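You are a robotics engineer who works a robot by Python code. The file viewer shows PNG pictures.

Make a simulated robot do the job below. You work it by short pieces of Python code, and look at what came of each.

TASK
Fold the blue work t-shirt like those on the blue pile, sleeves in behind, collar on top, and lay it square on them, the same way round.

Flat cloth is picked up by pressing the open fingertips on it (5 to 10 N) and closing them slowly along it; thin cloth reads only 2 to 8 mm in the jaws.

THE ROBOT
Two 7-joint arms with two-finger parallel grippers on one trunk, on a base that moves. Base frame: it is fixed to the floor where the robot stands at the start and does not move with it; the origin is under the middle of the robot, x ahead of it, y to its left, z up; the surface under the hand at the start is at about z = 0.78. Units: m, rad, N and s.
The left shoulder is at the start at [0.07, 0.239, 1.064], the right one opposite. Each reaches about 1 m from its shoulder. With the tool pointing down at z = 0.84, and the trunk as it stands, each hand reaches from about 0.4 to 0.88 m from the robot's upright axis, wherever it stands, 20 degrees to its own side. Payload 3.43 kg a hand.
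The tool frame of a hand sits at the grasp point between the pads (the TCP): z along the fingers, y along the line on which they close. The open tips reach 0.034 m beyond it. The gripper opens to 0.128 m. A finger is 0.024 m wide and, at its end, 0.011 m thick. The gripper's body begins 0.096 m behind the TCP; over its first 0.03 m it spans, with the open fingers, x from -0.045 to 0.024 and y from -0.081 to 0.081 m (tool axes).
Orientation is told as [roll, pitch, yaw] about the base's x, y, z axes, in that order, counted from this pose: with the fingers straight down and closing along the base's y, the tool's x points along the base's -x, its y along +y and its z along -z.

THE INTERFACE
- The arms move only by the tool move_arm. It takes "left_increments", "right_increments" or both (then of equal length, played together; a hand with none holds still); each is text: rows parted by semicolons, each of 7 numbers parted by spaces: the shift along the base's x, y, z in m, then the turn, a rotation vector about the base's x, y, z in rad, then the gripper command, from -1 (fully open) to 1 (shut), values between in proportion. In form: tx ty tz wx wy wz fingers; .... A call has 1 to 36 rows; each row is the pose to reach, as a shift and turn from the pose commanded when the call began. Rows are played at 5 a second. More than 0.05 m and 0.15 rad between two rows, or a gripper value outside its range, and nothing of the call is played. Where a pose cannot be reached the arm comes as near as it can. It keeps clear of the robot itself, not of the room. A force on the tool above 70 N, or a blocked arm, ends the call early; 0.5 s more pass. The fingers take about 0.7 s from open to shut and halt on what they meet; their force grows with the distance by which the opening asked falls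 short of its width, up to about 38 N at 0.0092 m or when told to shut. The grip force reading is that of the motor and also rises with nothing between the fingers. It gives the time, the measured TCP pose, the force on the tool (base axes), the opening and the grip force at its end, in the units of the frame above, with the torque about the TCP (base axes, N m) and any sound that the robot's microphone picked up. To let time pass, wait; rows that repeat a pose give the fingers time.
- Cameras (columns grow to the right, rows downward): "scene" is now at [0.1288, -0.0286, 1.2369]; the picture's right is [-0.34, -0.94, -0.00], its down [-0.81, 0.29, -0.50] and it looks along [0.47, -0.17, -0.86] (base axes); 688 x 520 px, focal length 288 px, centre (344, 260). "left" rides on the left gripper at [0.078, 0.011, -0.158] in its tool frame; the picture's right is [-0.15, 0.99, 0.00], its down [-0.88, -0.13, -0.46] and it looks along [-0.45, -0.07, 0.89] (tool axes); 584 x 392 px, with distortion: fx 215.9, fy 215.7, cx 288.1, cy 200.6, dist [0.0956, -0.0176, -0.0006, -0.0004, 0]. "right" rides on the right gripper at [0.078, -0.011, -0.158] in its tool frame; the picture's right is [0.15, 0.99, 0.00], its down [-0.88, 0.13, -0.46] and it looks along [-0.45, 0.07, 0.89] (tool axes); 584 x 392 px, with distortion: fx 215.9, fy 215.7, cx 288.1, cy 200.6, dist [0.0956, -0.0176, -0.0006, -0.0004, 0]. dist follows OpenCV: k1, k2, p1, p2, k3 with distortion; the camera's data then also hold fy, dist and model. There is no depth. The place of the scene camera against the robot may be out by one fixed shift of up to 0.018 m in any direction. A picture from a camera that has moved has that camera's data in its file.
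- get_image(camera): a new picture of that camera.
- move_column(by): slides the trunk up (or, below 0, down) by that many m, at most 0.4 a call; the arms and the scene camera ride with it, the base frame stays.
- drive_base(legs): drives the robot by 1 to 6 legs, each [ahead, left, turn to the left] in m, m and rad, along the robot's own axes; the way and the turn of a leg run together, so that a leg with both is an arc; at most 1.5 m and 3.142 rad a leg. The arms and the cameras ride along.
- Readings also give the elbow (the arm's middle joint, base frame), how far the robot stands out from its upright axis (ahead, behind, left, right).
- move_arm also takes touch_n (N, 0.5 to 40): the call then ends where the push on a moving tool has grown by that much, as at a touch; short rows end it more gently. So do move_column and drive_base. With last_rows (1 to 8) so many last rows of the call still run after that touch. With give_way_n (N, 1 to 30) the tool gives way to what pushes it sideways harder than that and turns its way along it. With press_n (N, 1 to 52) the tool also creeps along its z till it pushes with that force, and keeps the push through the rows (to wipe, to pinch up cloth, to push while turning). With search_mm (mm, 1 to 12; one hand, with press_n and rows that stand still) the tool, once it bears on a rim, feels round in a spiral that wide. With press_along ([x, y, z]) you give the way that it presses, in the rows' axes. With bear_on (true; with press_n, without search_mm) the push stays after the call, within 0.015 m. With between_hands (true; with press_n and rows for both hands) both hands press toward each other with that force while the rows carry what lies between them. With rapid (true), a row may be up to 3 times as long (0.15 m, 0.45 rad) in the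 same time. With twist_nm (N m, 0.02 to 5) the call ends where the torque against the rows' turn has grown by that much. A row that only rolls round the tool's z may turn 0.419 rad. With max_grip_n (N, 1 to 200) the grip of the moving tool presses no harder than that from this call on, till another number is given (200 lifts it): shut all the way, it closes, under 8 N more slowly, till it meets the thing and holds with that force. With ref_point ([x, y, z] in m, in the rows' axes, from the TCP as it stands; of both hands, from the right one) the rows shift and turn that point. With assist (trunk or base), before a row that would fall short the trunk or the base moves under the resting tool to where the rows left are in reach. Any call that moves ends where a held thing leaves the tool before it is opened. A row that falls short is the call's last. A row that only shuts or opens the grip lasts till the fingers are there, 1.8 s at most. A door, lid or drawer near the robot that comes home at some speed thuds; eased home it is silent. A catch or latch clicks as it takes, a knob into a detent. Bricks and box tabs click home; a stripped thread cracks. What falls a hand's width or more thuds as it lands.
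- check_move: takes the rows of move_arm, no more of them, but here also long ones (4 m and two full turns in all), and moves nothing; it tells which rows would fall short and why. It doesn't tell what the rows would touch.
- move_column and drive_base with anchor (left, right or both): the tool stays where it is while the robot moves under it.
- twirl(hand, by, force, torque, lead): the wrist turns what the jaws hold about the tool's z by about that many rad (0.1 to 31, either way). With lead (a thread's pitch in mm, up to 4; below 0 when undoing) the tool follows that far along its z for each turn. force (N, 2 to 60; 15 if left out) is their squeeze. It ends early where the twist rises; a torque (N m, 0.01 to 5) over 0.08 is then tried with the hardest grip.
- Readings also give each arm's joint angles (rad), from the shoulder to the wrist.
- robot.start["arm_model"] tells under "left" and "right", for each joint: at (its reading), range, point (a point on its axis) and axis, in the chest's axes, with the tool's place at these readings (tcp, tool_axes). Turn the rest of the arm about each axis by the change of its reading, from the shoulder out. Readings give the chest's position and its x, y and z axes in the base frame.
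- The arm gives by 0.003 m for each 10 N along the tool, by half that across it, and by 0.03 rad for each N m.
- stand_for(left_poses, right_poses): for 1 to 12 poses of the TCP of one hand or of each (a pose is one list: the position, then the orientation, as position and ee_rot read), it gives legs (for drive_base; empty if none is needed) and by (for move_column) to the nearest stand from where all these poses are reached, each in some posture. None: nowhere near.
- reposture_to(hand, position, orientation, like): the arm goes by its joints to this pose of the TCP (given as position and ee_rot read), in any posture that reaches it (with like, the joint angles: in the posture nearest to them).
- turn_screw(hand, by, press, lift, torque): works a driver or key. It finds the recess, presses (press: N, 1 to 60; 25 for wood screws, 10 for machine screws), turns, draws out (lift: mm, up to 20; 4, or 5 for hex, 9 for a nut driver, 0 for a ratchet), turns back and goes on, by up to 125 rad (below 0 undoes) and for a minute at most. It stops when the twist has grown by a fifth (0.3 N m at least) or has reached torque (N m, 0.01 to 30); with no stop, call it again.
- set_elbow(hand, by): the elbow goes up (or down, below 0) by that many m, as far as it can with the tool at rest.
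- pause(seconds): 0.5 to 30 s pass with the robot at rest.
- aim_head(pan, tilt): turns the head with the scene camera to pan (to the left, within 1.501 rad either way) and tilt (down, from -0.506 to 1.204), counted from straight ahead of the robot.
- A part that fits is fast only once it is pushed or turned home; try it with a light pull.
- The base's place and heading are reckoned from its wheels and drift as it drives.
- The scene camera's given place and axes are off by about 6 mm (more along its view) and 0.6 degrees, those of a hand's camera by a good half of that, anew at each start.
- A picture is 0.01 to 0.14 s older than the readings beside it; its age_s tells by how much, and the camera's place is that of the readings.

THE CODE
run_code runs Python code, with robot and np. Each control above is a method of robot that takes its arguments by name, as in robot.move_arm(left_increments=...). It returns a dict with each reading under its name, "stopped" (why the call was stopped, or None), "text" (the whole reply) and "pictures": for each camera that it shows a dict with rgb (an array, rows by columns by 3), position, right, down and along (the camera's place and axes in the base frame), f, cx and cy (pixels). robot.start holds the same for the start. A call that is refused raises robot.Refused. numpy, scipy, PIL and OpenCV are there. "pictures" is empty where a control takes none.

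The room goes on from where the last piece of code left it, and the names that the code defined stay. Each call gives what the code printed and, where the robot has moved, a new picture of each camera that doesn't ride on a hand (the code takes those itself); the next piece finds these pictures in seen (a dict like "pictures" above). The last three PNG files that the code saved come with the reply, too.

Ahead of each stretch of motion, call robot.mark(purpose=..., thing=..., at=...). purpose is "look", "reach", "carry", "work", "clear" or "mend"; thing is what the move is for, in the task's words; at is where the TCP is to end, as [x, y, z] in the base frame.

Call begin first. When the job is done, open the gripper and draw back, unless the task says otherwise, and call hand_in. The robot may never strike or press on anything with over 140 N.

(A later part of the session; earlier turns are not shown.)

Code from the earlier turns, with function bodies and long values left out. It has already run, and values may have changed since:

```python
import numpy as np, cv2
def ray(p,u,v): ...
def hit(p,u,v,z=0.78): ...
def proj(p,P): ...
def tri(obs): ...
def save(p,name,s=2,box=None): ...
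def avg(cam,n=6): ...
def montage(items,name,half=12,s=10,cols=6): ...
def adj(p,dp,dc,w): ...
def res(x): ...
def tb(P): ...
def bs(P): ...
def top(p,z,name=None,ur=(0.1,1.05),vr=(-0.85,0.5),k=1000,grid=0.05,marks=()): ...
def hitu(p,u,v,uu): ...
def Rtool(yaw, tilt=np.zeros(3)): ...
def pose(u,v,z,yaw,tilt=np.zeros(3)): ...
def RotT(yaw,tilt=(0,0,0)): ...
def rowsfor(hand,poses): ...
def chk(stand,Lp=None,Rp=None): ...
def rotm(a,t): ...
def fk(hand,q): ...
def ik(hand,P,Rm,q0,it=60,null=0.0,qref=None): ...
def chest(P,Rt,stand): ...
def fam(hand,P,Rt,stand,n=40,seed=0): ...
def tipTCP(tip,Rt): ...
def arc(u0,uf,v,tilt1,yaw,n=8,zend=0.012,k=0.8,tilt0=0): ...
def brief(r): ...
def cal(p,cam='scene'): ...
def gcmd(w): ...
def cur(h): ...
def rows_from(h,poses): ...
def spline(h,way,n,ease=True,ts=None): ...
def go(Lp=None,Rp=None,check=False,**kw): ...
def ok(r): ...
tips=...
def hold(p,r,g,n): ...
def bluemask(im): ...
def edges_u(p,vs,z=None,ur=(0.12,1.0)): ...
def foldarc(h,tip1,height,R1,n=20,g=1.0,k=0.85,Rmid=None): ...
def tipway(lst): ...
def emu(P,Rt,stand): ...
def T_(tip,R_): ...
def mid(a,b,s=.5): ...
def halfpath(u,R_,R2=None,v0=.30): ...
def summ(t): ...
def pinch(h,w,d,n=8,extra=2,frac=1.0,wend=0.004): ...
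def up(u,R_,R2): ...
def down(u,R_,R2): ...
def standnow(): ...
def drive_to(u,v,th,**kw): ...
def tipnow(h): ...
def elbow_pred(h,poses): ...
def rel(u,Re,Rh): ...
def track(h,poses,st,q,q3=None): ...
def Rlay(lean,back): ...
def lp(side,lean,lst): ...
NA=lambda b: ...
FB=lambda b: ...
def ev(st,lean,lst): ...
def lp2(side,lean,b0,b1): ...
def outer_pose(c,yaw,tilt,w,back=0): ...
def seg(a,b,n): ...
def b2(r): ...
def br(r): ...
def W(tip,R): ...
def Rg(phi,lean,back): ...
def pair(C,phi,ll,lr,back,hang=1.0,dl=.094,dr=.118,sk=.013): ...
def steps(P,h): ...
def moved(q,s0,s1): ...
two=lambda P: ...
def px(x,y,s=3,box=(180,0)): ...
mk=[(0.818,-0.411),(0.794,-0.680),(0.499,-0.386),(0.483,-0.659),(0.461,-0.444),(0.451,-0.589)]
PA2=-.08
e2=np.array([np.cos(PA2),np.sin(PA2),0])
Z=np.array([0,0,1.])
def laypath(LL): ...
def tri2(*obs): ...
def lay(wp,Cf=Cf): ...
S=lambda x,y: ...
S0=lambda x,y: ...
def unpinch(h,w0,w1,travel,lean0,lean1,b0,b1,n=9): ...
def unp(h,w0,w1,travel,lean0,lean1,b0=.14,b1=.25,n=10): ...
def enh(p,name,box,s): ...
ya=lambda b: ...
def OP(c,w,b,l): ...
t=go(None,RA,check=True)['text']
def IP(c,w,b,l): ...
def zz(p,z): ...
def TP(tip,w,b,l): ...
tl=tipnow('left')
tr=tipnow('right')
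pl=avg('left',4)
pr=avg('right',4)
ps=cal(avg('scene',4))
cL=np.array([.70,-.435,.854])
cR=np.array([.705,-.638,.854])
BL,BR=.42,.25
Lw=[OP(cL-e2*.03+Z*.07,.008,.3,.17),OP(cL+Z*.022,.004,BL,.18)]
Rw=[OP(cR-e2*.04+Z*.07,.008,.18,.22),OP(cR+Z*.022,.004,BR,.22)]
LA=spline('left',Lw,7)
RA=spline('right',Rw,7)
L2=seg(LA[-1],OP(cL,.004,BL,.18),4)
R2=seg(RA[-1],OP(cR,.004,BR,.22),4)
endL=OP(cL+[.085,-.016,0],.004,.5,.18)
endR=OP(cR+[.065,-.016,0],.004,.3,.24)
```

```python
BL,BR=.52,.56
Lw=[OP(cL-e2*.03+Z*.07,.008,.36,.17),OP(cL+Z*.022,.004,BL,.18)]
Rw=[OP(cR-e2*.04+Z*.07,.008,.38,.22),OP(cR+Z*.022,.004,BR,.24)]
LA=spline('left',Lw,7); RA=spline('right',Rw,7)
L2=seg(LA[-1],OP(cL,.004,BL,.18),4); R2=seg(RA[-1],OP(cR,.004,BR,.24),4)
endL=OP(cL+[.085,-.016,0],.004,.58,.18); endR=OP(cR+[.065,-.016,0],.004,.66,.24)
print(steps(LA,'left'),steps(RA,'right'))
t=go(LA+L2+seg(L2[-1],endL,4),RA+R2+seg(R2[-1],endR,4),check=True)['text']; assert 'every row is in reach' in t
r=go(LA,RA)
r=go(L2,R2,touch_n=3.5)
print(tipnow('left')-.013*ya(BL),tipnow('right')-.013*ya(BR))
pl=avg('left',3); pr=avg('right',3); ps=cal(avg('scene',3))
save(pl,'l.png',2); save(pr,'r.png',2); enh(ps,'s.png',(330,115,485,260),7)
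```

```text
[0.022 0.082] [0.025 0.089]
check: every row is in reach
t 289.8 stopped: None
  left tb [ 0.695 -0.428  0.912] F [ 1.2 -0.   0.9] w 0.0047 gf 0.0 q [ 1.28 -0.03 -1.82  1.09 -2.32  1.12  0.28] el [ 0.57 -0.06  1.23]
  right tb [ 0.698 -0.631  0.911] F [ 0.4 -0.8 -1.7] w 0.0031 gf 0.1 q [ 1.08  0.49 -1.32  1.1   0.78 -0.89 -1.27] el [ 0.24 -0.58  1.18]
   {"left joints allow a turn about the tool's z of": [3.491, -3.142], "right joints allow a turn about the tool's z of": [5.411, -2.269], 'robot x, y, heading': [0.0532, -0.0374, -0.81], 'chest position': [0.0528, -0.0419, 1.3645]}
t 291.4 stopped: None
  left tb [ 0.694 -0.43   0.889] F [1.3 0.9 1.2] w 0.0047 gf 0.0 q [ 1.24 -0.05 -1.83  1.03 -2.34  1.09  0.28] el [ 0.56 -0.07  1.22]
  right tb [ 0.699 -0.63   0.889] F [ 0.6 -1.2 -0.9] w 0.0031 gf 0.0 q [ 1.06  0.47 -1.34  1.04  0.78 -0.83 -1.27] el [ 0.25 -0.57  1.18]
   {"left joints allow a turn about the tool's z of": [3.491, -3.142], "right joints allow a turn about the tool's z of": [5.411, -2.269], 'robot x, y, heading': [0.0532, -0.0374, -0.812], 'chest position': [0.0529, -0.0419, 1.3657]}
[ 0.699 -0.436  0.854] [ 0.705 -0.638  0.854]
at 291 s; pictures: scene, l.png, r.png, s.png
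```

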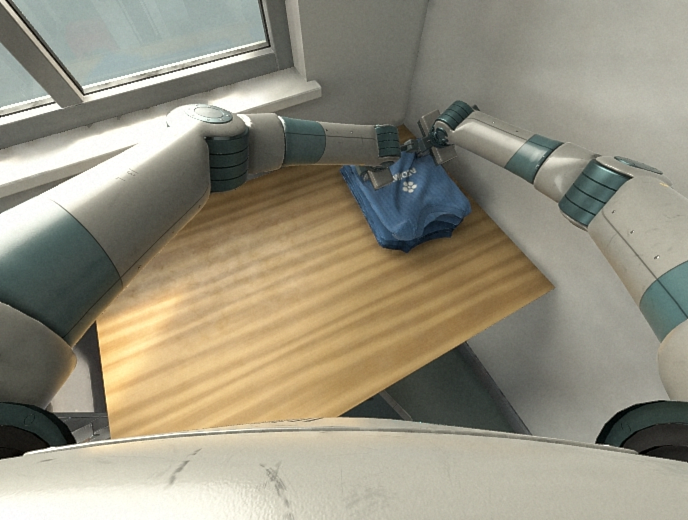

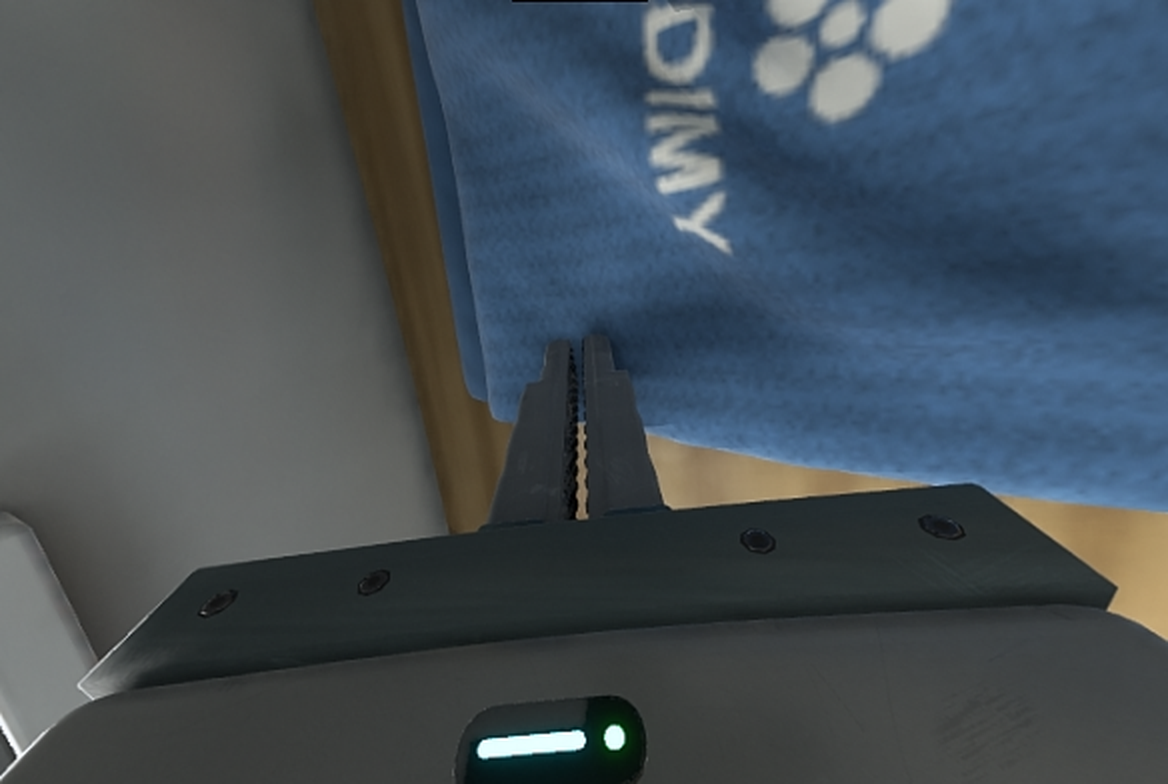

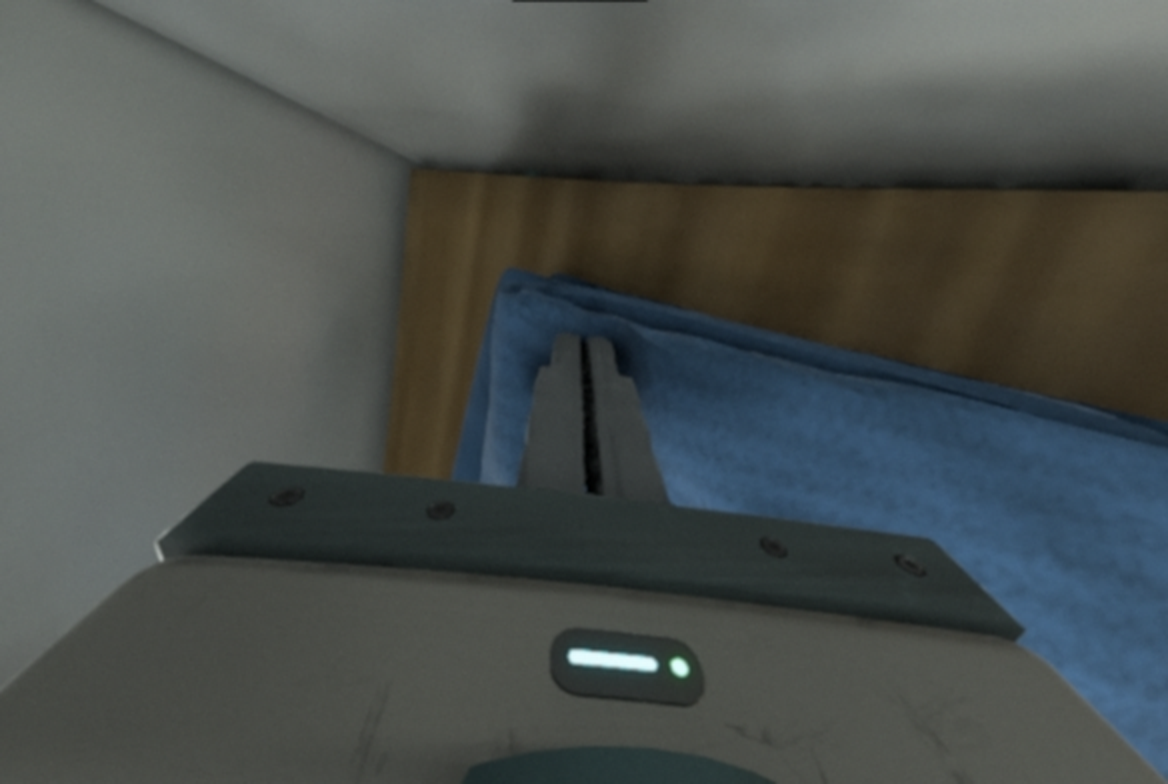

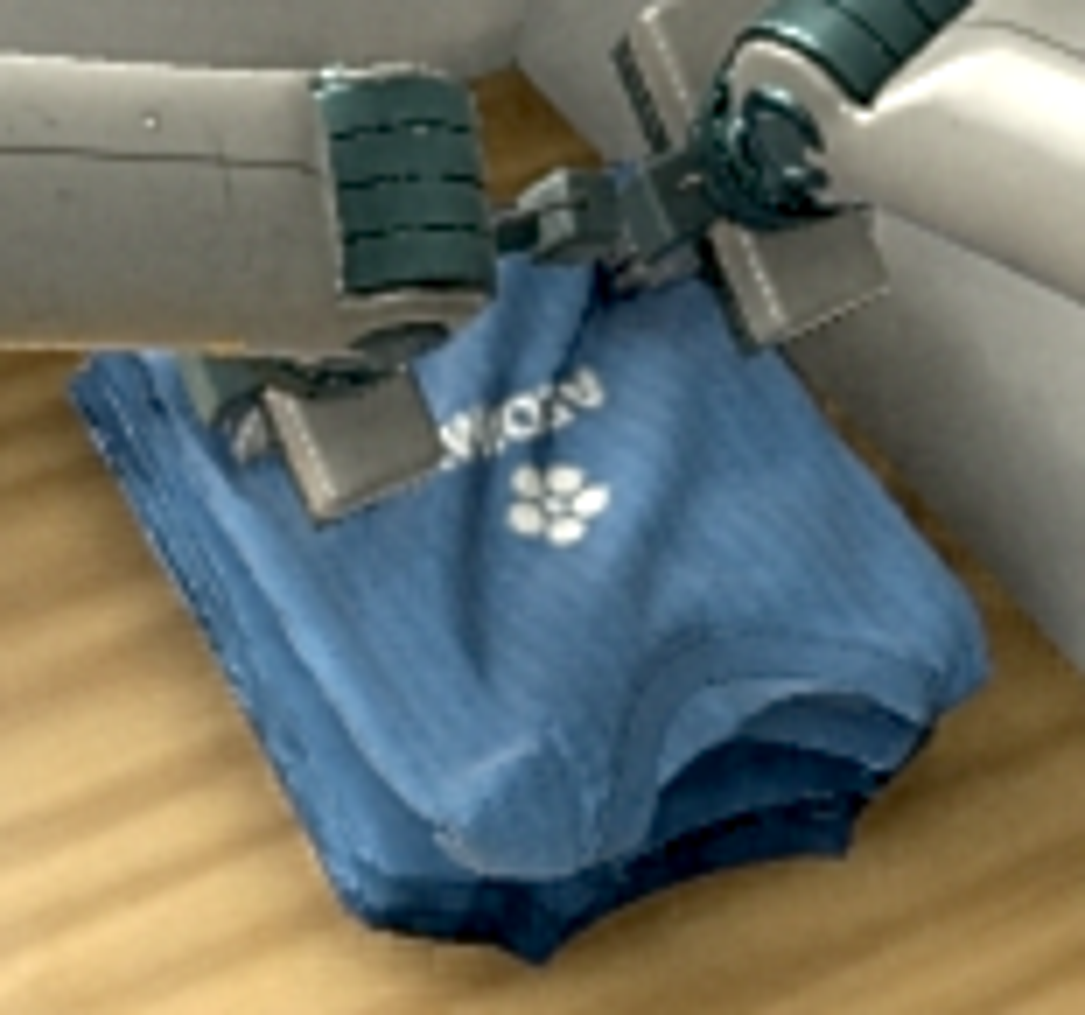

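```python
LA=spline('left',[OP(cL+[.04,-.008,-.002],.004,.55,.18)],7); RA=spline('right',[OP(cR+[.02,-.006,-.001],.004,.6,.24)],7)
robot.mark(purpose='mend',thing='blue work t-shirt (top layer pulled too far)',at=[float(x) for x in bs(OP(cR+[.04,-.012,-.001],.004,.62,.24)[0])])
r=go(LA,RA)
pl=avg('left',3); pr=avg('right',3); ps=cal(avg('scene',3))
top(pl,.862,'tl.png',ur=(0.50,0.86),vr=(-0.72,-0.35),k=2300,grid=0.02,marks=mk)
top(pr,.862,'tr.png',ur=(0.50,0.86),vr=(-0.72,-0.35),k=2300,grid=0.02,marks=mk)
enh(ps,'s.png',(330,115,485,260),7)
```

```text
t 293.2 stopped: None
  left tb [ 0.734 -0.437  0.887] F [0.6 0.4 1. ] w 0.0039 gf 0.1 q [ 1.23 -0.1  -1.82  0.84 -2.31  1.01  0.18] el [ 0.55 -0.08  1.22]
  right tb [ 0.717 -0.636  0.887] F [-0.4 -1.2 -1.1] w 0.0031 gf 0.2 q [ 1.06  0.43 -1.33  0.94  0.8  -0.76 -1.33] el [ 0.26 -0.56  1.18]
   {"left joints allow a turn about the tool's z of": [3.316, -3.142], "right joints allow a turn about the tool's z of": [5.76, -1.92], 'robot x, y, heading': [0.0532, -0.0374, -0.812], 'chest position': [0.053, -0.0419, 1.3657]}
at 293 s; pictures: scene, tl.png, tr.png, s.png
```

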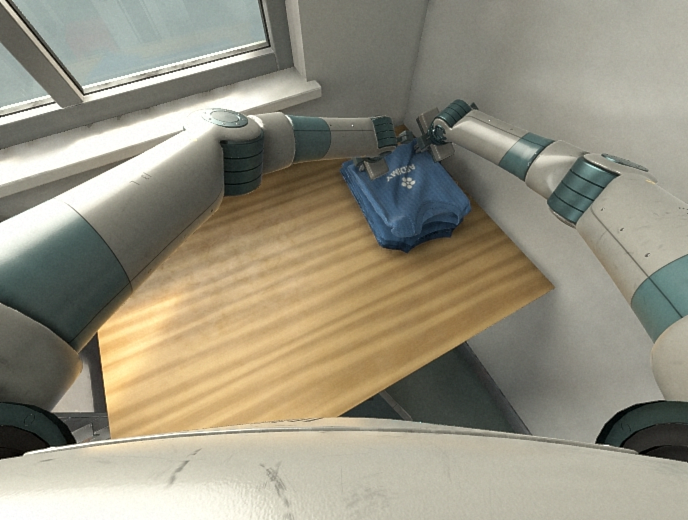

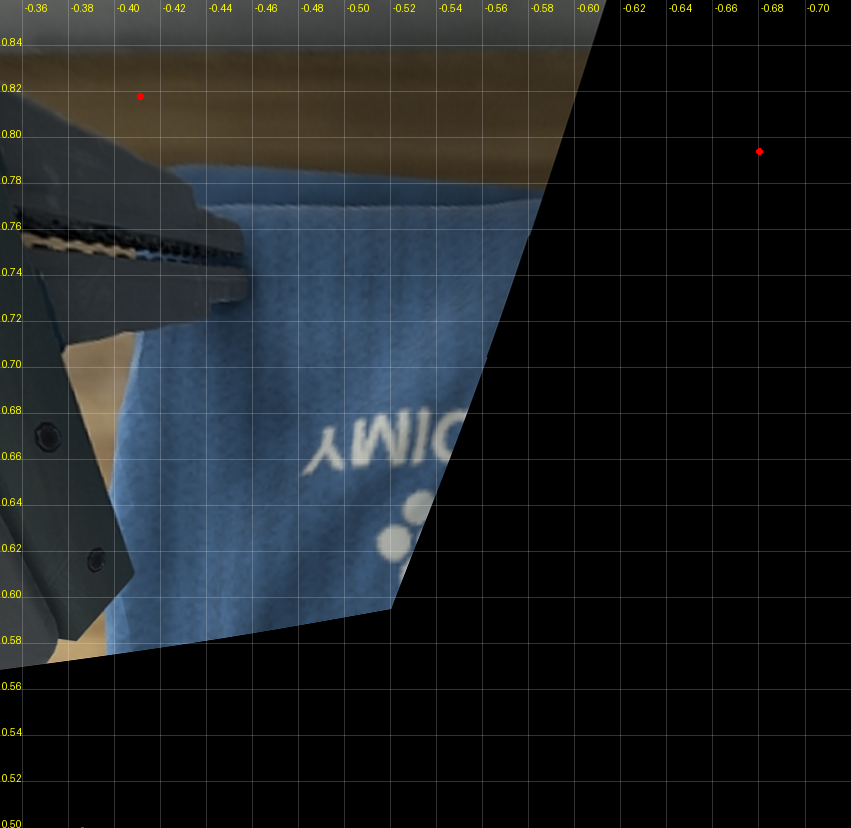

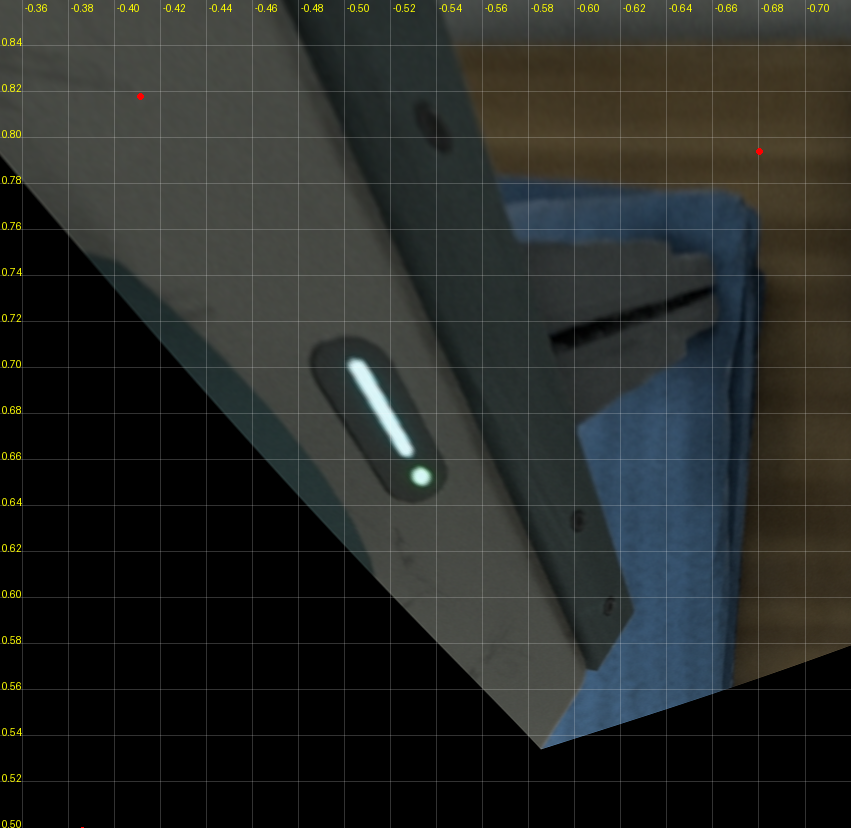

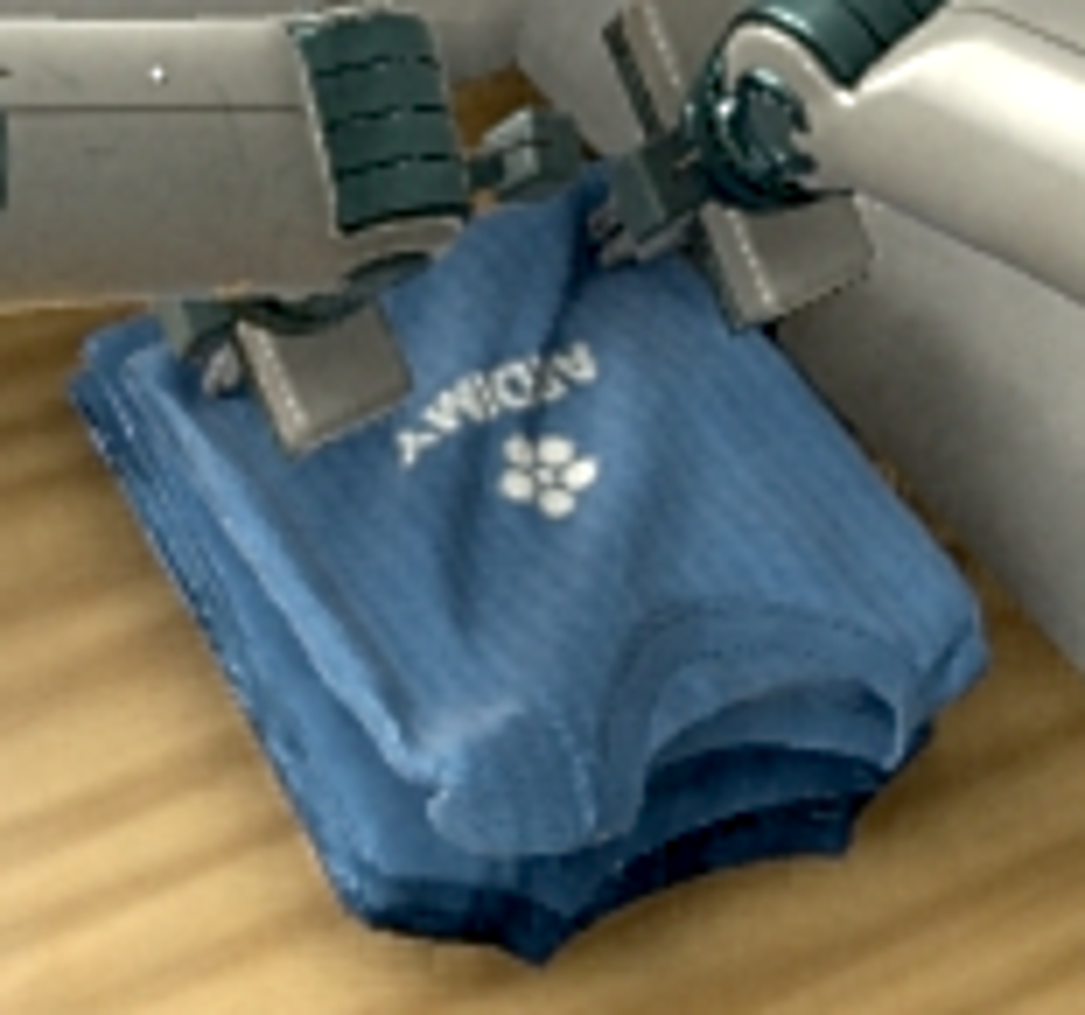

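```python
pl_,Rl_=cur('left'); pr_,Rr_=cur('right'); g=gcmd(.004)
r=go(hold(pl_-Z*.002,Rl_,g,4),hold(pr_-Z*.002,Rr_,g,4),press_n=4,press_along=[0,0,-1])
cl=tipnow('left')-.013*ya(.55); cr=tipnow('right')-.013*ya(.6); print(cl,cr)
```

```text
t 294.6 stopped: None
  left tb [ 0.734 -0.438  0.885] F [0.8 0.8 2.8] w 0.0039 gf 0.1 q [ 1.23 -0.11 -1.82  0.82 -2.31  1.    0.17] el [ 0.55 -0.09  1.22]
  right tb [ 0.717 -0.637  0.883] F [-1.8 -0.8  4.3] w 0.0027 gf 0.0 q [ 1.06  0.42 -1.33  0.92  0.8  -0.75 -1.34] el [ 0.26 -0.55  1.18]
   {"left joints allow a turn about the tool's z of": [3.316, -3.142], "right joints allow a turn about the tool's z of": [6.283, -1.92], 'robot x, y, heading': [0.0532, -0.0374, -0.812], 'chest position': [0.0521, -0.0409, 1.3658]}
[ 0.74  -0.443  0.849] [ 0.725 -0.644  0.848]
at 295 s; pictures: scene
```

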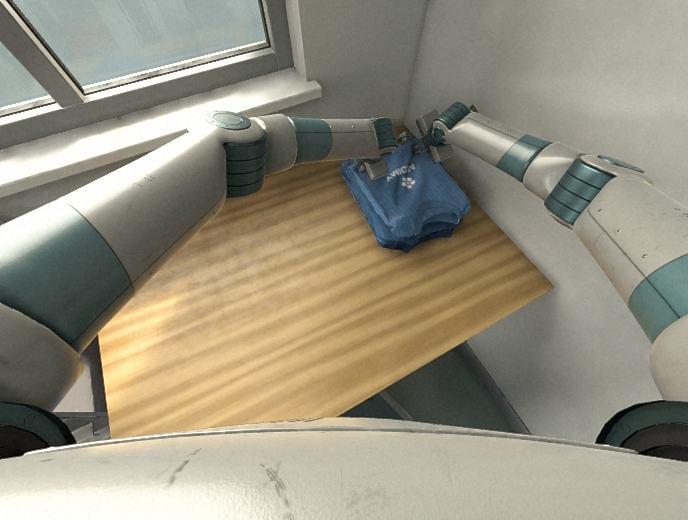

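```python
pl_,Rl_=cur('left')
LA=[(a,b,g) for a,b,c in spline('left',[(pl_+[.025,-.004,0],Rl_,g)],5)]
r=go(LA,None,press_n=4,press_along=[0,0,-1])
pl=avg('left',3); pr=avg('right',3); ps=cal(avg('scene',3))
top(pl,.858,'tl.png',ur=(0.56,0.86),vr=(-0.72,-0.35),k=2300,grid=0.02,marks=mk)
save(pl,'l.png',2)
enh(ps,'s.png',(330,115,485,260),7)
```

```text
t 300.2 stopped: None
  left tb [ 0.758 -0.442  0.884] F [-1.2  0.8  4.6] w 0.0043 gf 0.4 q [ 1.22 -0.15 -1.8   0.67 -2.26  0.94  0.05] el [ 0.53 -0.1   1.21]
  right tb [ 0.717 -0.637  0.883] F [-0.8 -1.1  3.9] w 0.0027 gf 0.0 q [ 1.06  0.42 -1.33  0.92  0.8  -0.75 -1.34] el [ 0.26 -0.55  1.18]
   {"left joints allow a turn about the tool's z of": [3.142, -3.142], 'robot x, y, heading': [0.0532, -0.0374, -0.812], 'chest position': [0.0516, -0.0408, 1.3658]}
at 301 s; pictures: scene, tl.png, l.png, s.png
```

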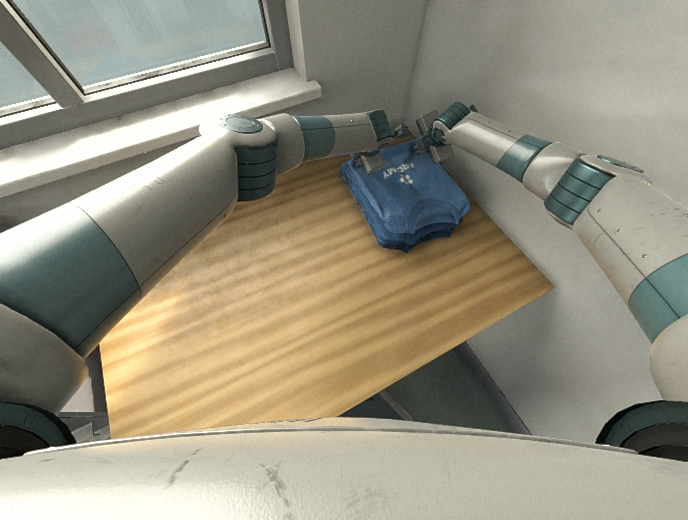

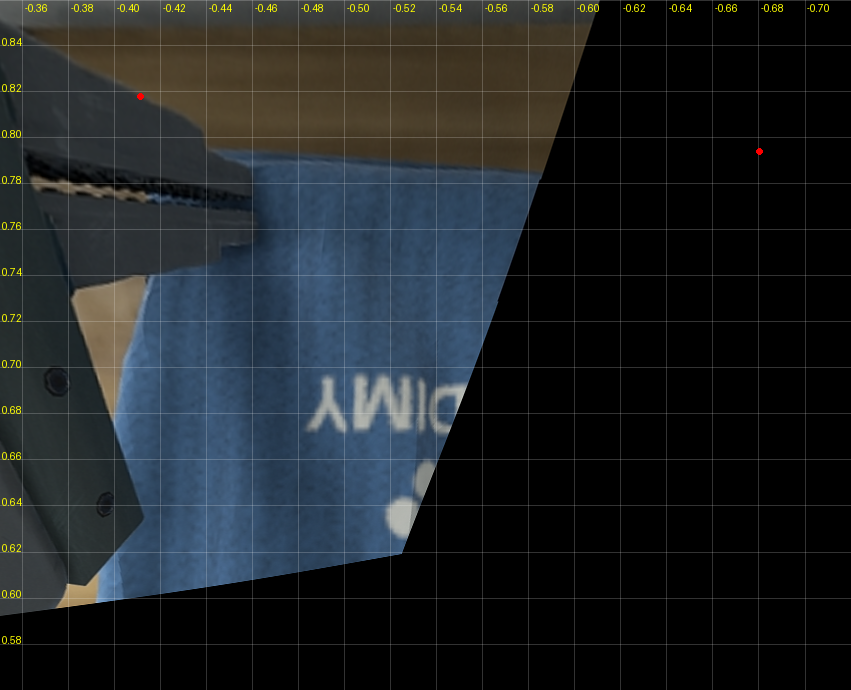

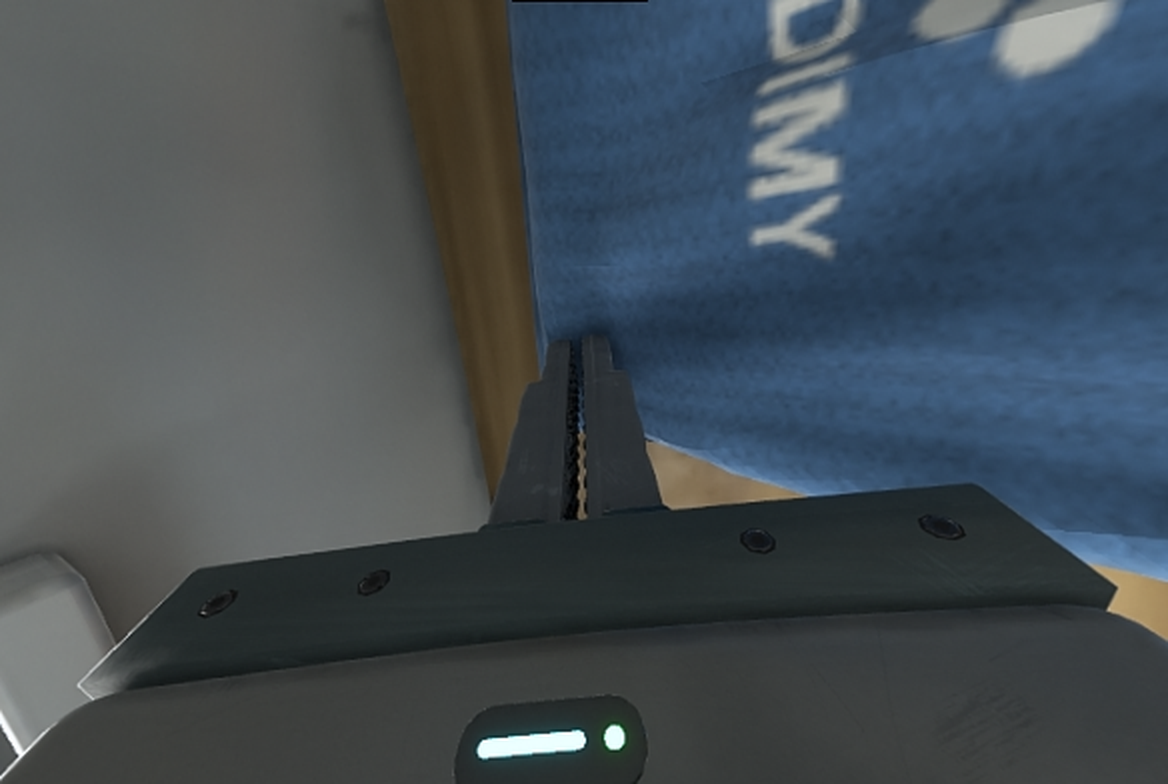

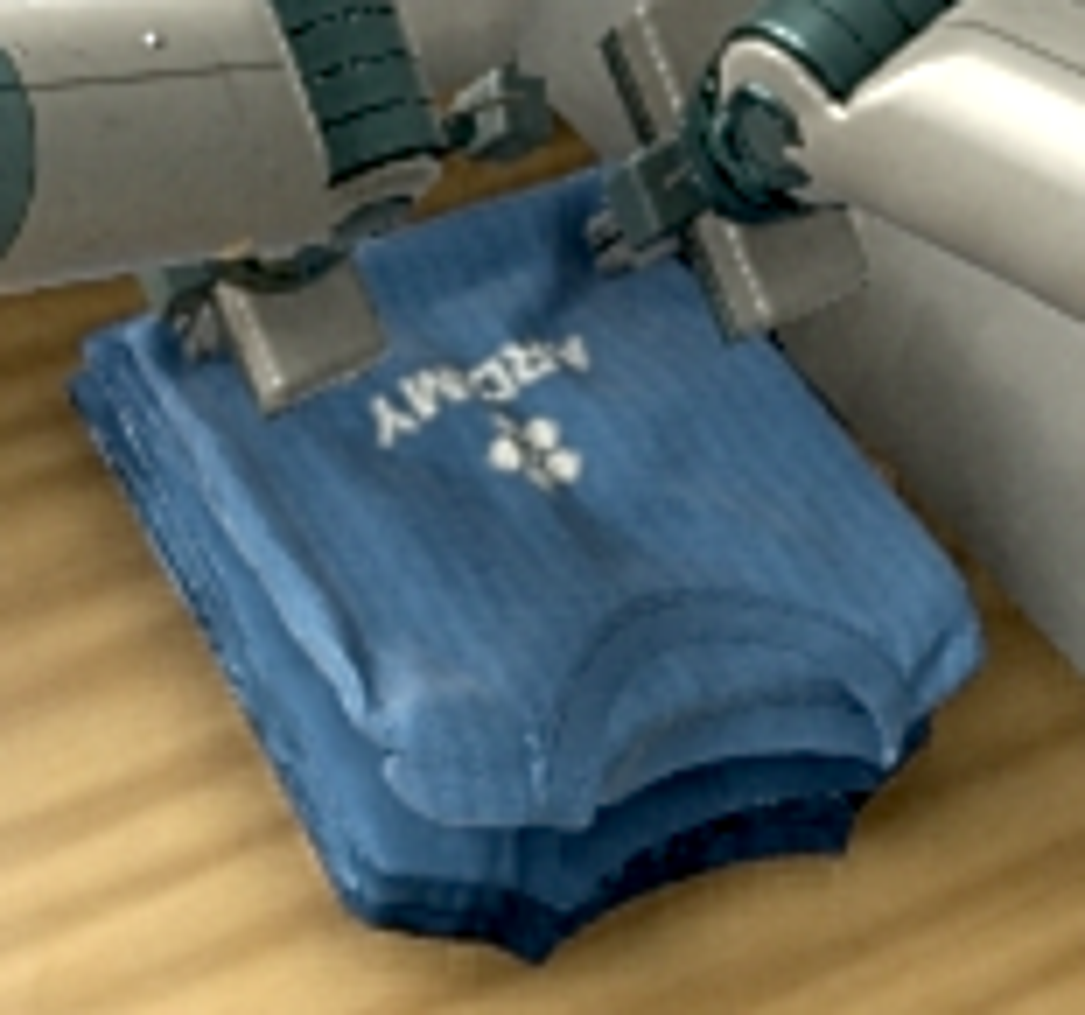

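```python
cl=tipnow('left')-.013*ya(.55); cr=tipnow('right')-.013*ya(.6); print(cl,cr)
LA=[(a,b,g) for a,b,c in spline('left',[OP(cl+[.018,.002,0],.004,.58,.18)],5)]
RA=[(a,b,g) for a,b,c in spline('right',[OP(cr+[.018,-.002,0],.004,.62,.24)],5)]
t=go(LA,RA,check=True)['text']; assert 'every row is in reach' in t
r=go(LA,RA,press_n=4,press_along=[0,0,-1])
pl=avg('left',3); pr=avg('right',3); ps=cal(avg('scene',4))
top(pl,.855,'tl.png',ur=(0.56,0.86),vr=(-0.72,-0.35),k=2300,grid=0.02,marks=mk)
top(pr,.855,'tr.png',ur=(0.56,0.86),vr=(-0.72,-0.35),k=2300,grid=0.02,marks=mk)
enh(ps,'s.png',(330,115,485,260),7)
```

```text
[ 0.764 -0.447  0.849] [ 0.725 -0.644  0.848]
check: every row is in reach
t 302.2 stopped: None
  left tb [ 0.775 -0.44   0.884] F [-0.6 -0.5  3.6] w 0.0039 gf 0.2 q [ 1.21 -0.16 -1.81  0.61 -2.27  0.9   0.03] el [ 0.53 -0.1   1.21]
  right tb [ 0.734 -0.639  0.883] F [-3.4 -0.   3.5] w 0.0031 gf 0.0 q [ 1.07  0.37 -1.32  0.82  0.83 -0.71 -1.39] el [ 0.28 -0.54  1.18]
   {"left joints allow a turn about the tool's z of": [3.142, -3.142], "right joints allow a turn about the tool's z of": [5.934, -1.745], 'robot x, y, heading': [0.0532, -0.0374, -0.812], 'chest position': [0.0517, -0.0406, 1.3657]}
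at 304 s; pictures: scene, tl.png, tr.png, s.png
```

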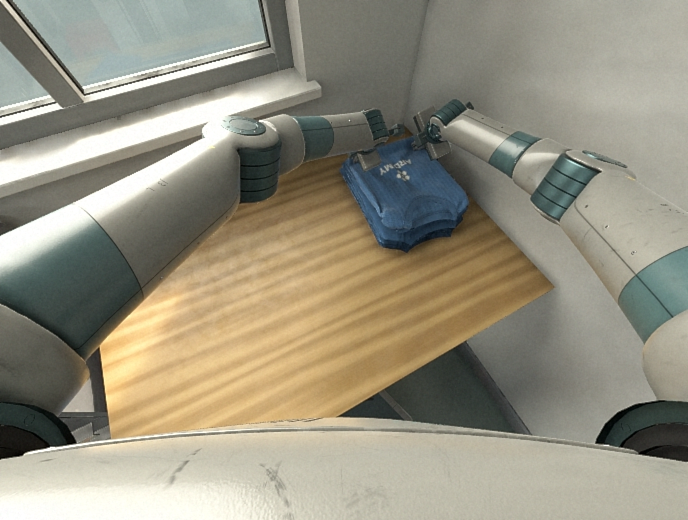

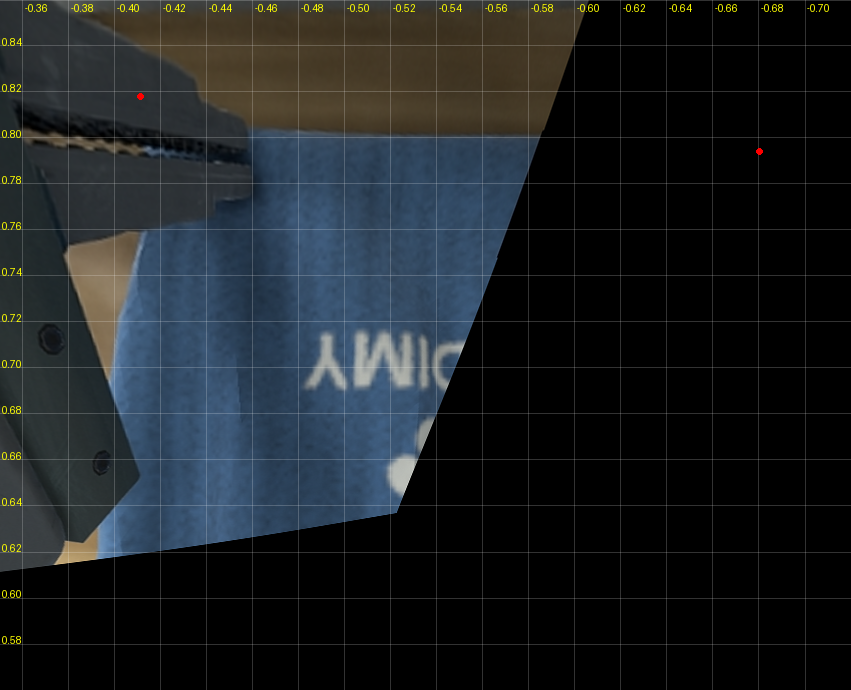

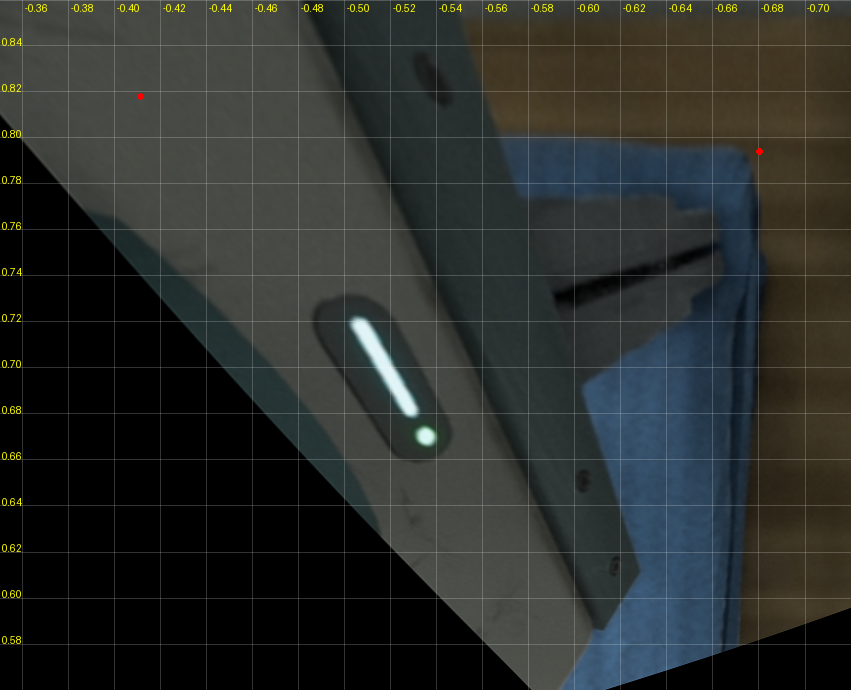

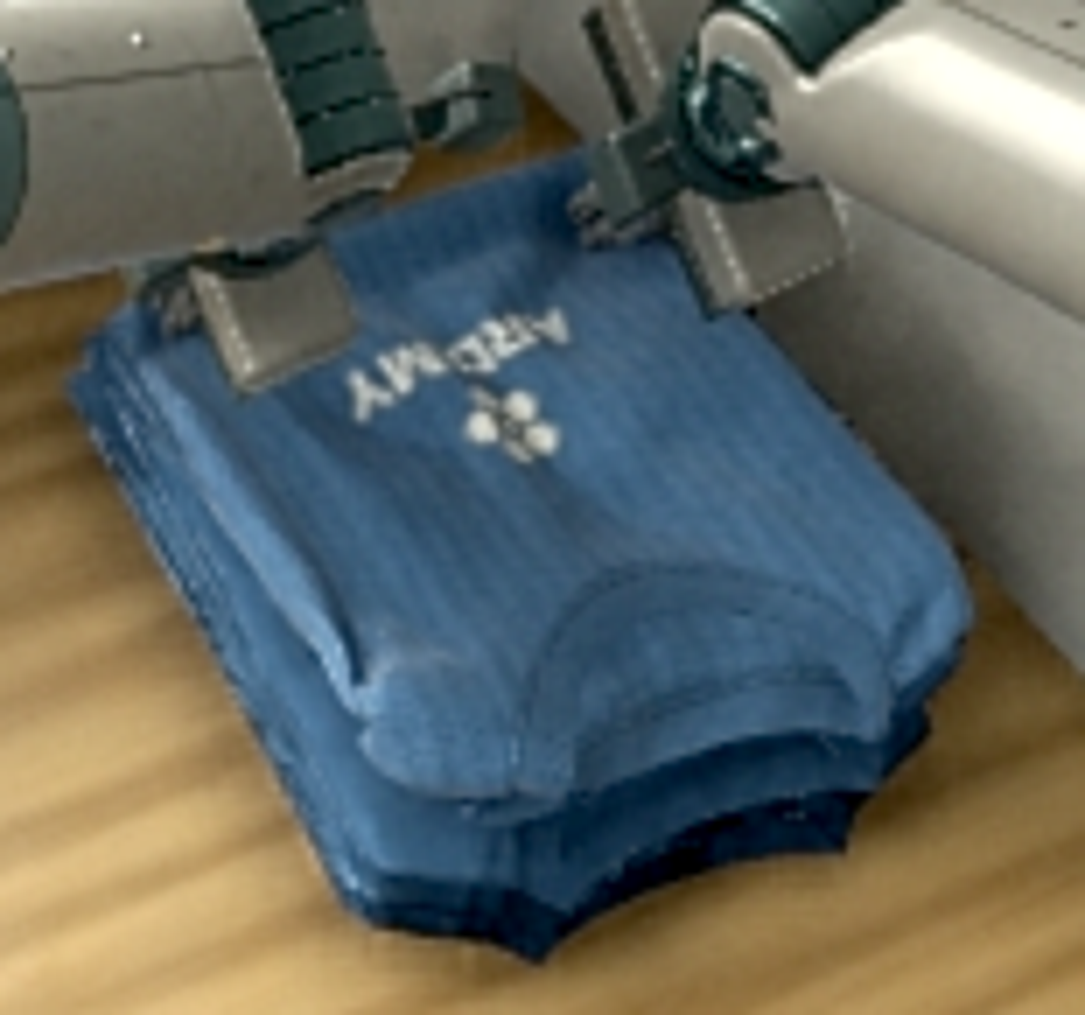

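```python
tl=tipnow('left'); tr=tipnow('right')
Lw=[TP(tl+Z*.028-e2*.003,.004,.56,.18),TP(tl-e2*.08+Z*.09,.03,.35,.17),TP((.56,-.43,.975),.06,.08,.13)]
Rw=[TP(tr+Z*.028-e2*.003,.004,.6,.24),TP(tr-e2*.07+Z*.09,.03,.35,.23),TP((.545,-.64,.975),.06,.02,.22)]
LA=spline('left',Lw,13); RA=spline('right',Rw,13)
print(steps(LA,'left'),steps(RA,'right'),np.array(elbow_pred('right',RA)[0])[:,1].min())
for a in LA[:4]: print(a[0])
assert 'every row is in reach' in go(LA,RA,check=True)['text']
robot.mark(purpose='clear',thing='blue work t-shirt',at=[float(x) for x in bs(RA[-1][0])])
r=go(LA,RA)
pl=avg('left',4); pr=avg('right',4); ps=cal(avg('scene',4))
top(pl,.858,'tl.png',ur=(0.40,0.84),vr=(-0.72,-0.35),k=2300,grid=0.02,marks=mk)
top(pr,.858,'tr.png',ur=(0.40,0.84),vr=(-0.72,-0.35),k=2300,grid=0.02,marks=mk)
enh(ps,'s.png',(330,125,485,260),7)
```

```text
[0.028 0.058] [0.025 0.068] -0.6244374132301895
[ 0.774 -0.44   0.897]
[ 0.773 -0.44   0.913]
[ 0.766 -0.439  0.929]
[ 0.75  -0.438  0.947]
check: every row is in reach
t 307.7 stopped: None
  left tb [ 0.558 -0.425  1.007] F [1.2 0.1 0.4] w 0.0601 gf 0.0 q [ 1.37  0.   -1.61  1.34 -1.87  1.37  0.19] el [ 0.59 -0.06  1.28]
  right tb [ 0.545 -0.632  1.005] F [ 0.6  0.1 -1.3] w 0.0605 gf 0.1 q [ 1.25  0.66 -1.37  1.42  1.1  -1.58 -1.23] el [ 0.21 -0.63  1.26]
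   {"left joints allow a turn about the tool's z of": [3.142, -3.316], "right joints allow a turn about the tool's z of": [4.712, -1.745], 'robot x, y, heading': [0.0532, -0.0374, -0.81], 'chest position': [0.0527, -0.0422, 1.3651]}
at 308 s; pictures: scene, tl.png, tr.png, s.png
```

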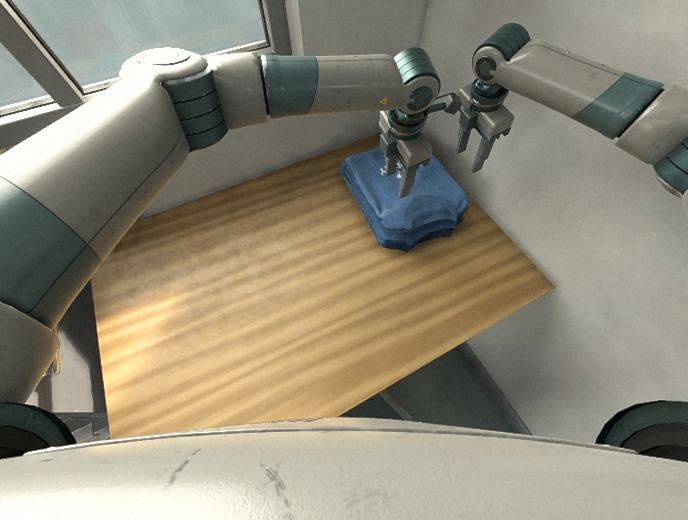

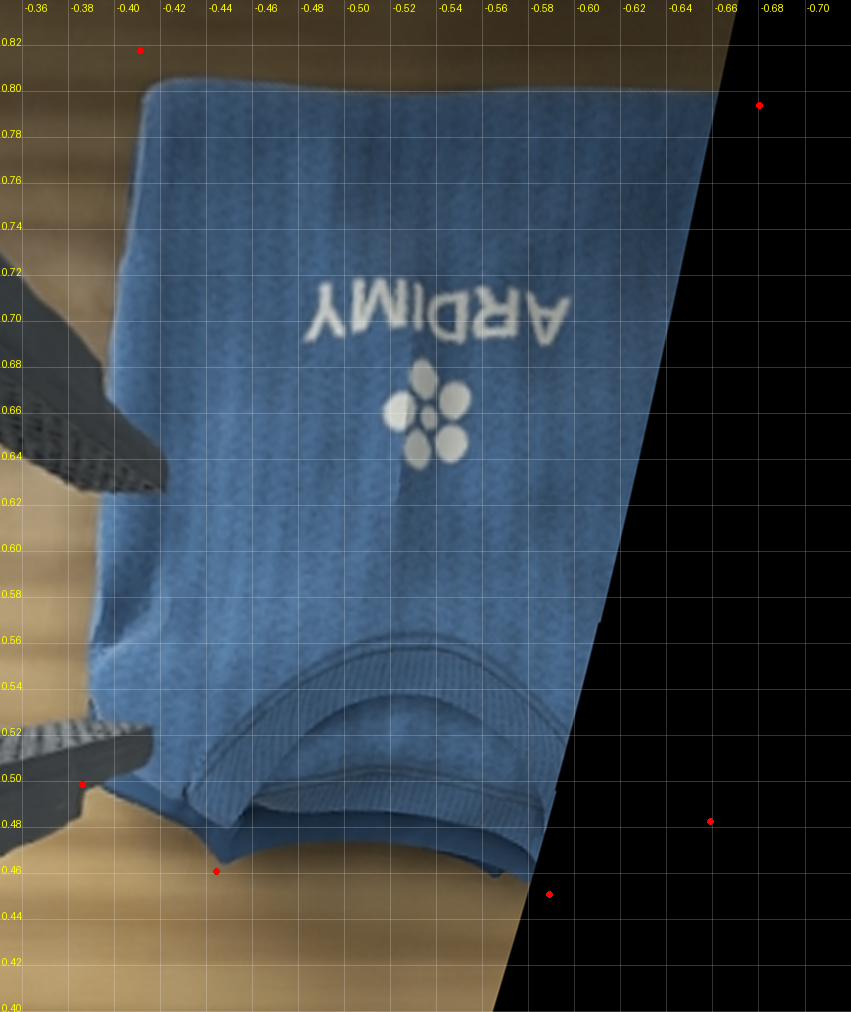

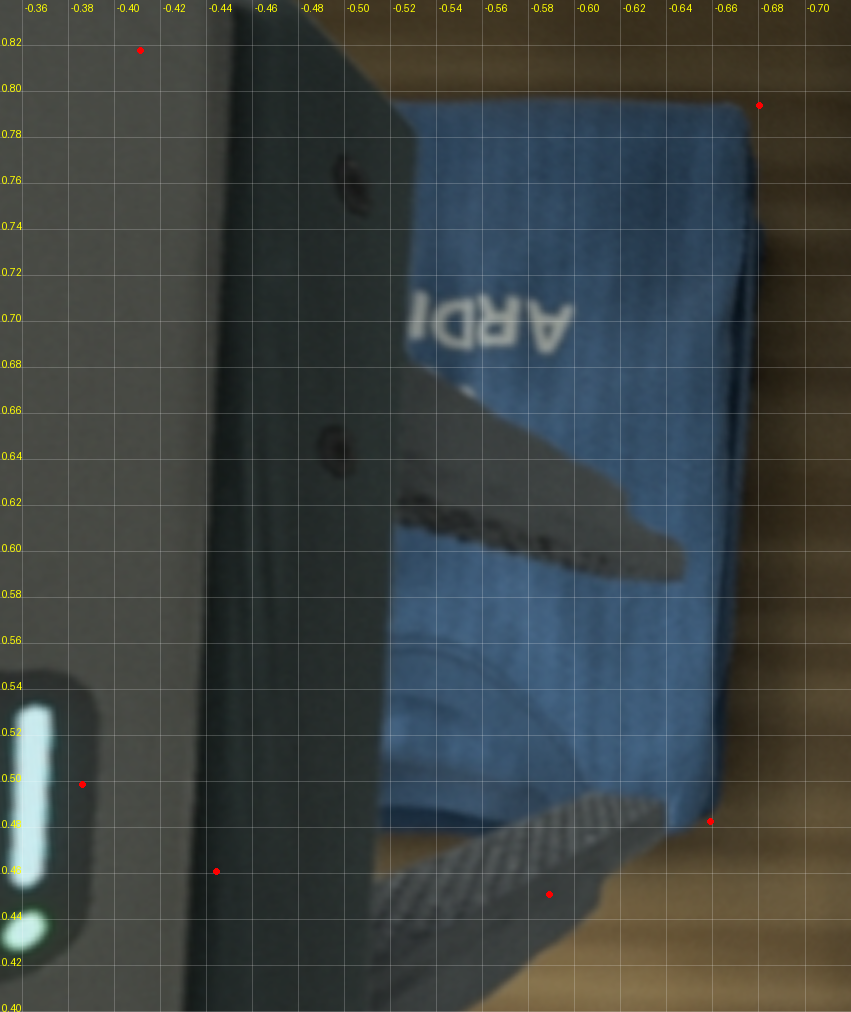

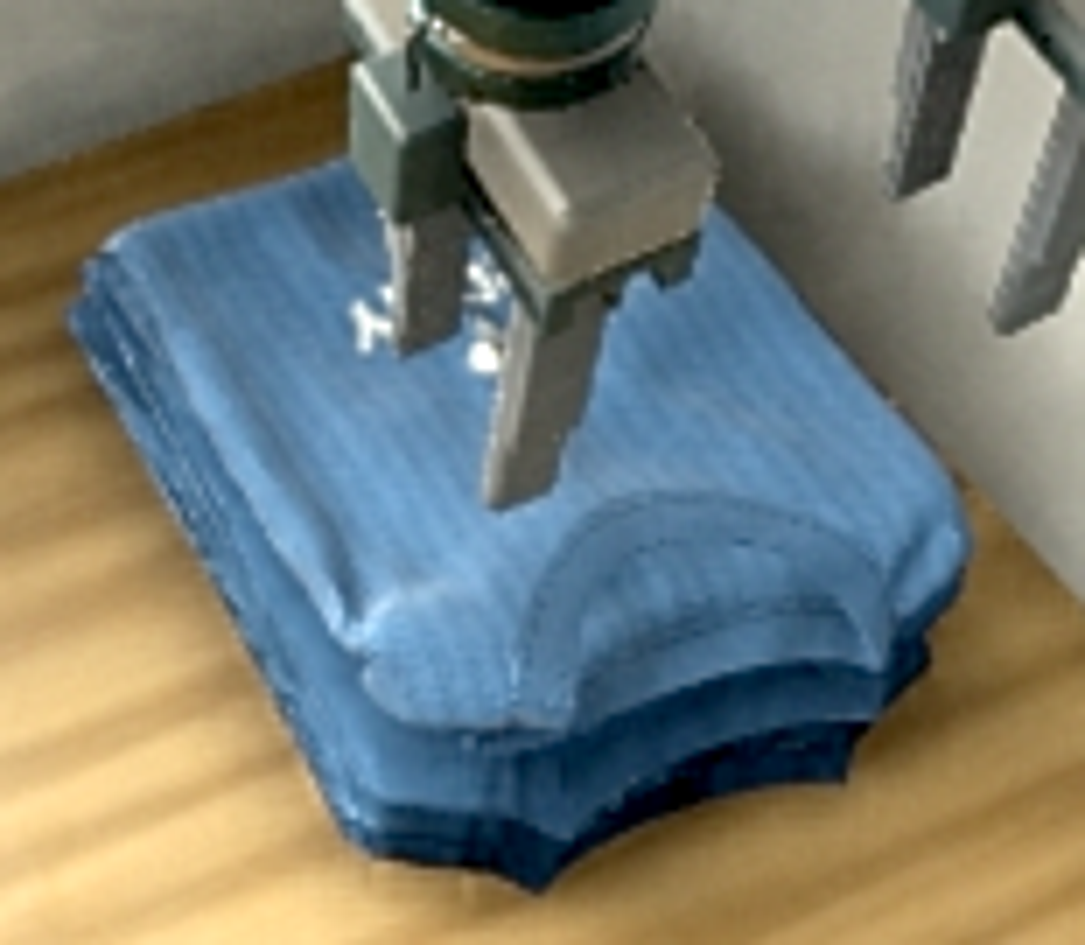

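```python
pl=avg('left',6); pr=avg('right',6)
enh(pl,'l.png',(250,0,440,220),5); enh(pr,'r.png',(130,120,400,250),4); save(pl,'l2.png',2)
```

```text
at 308 s; pictures: l.png, r.png, l2.png
```

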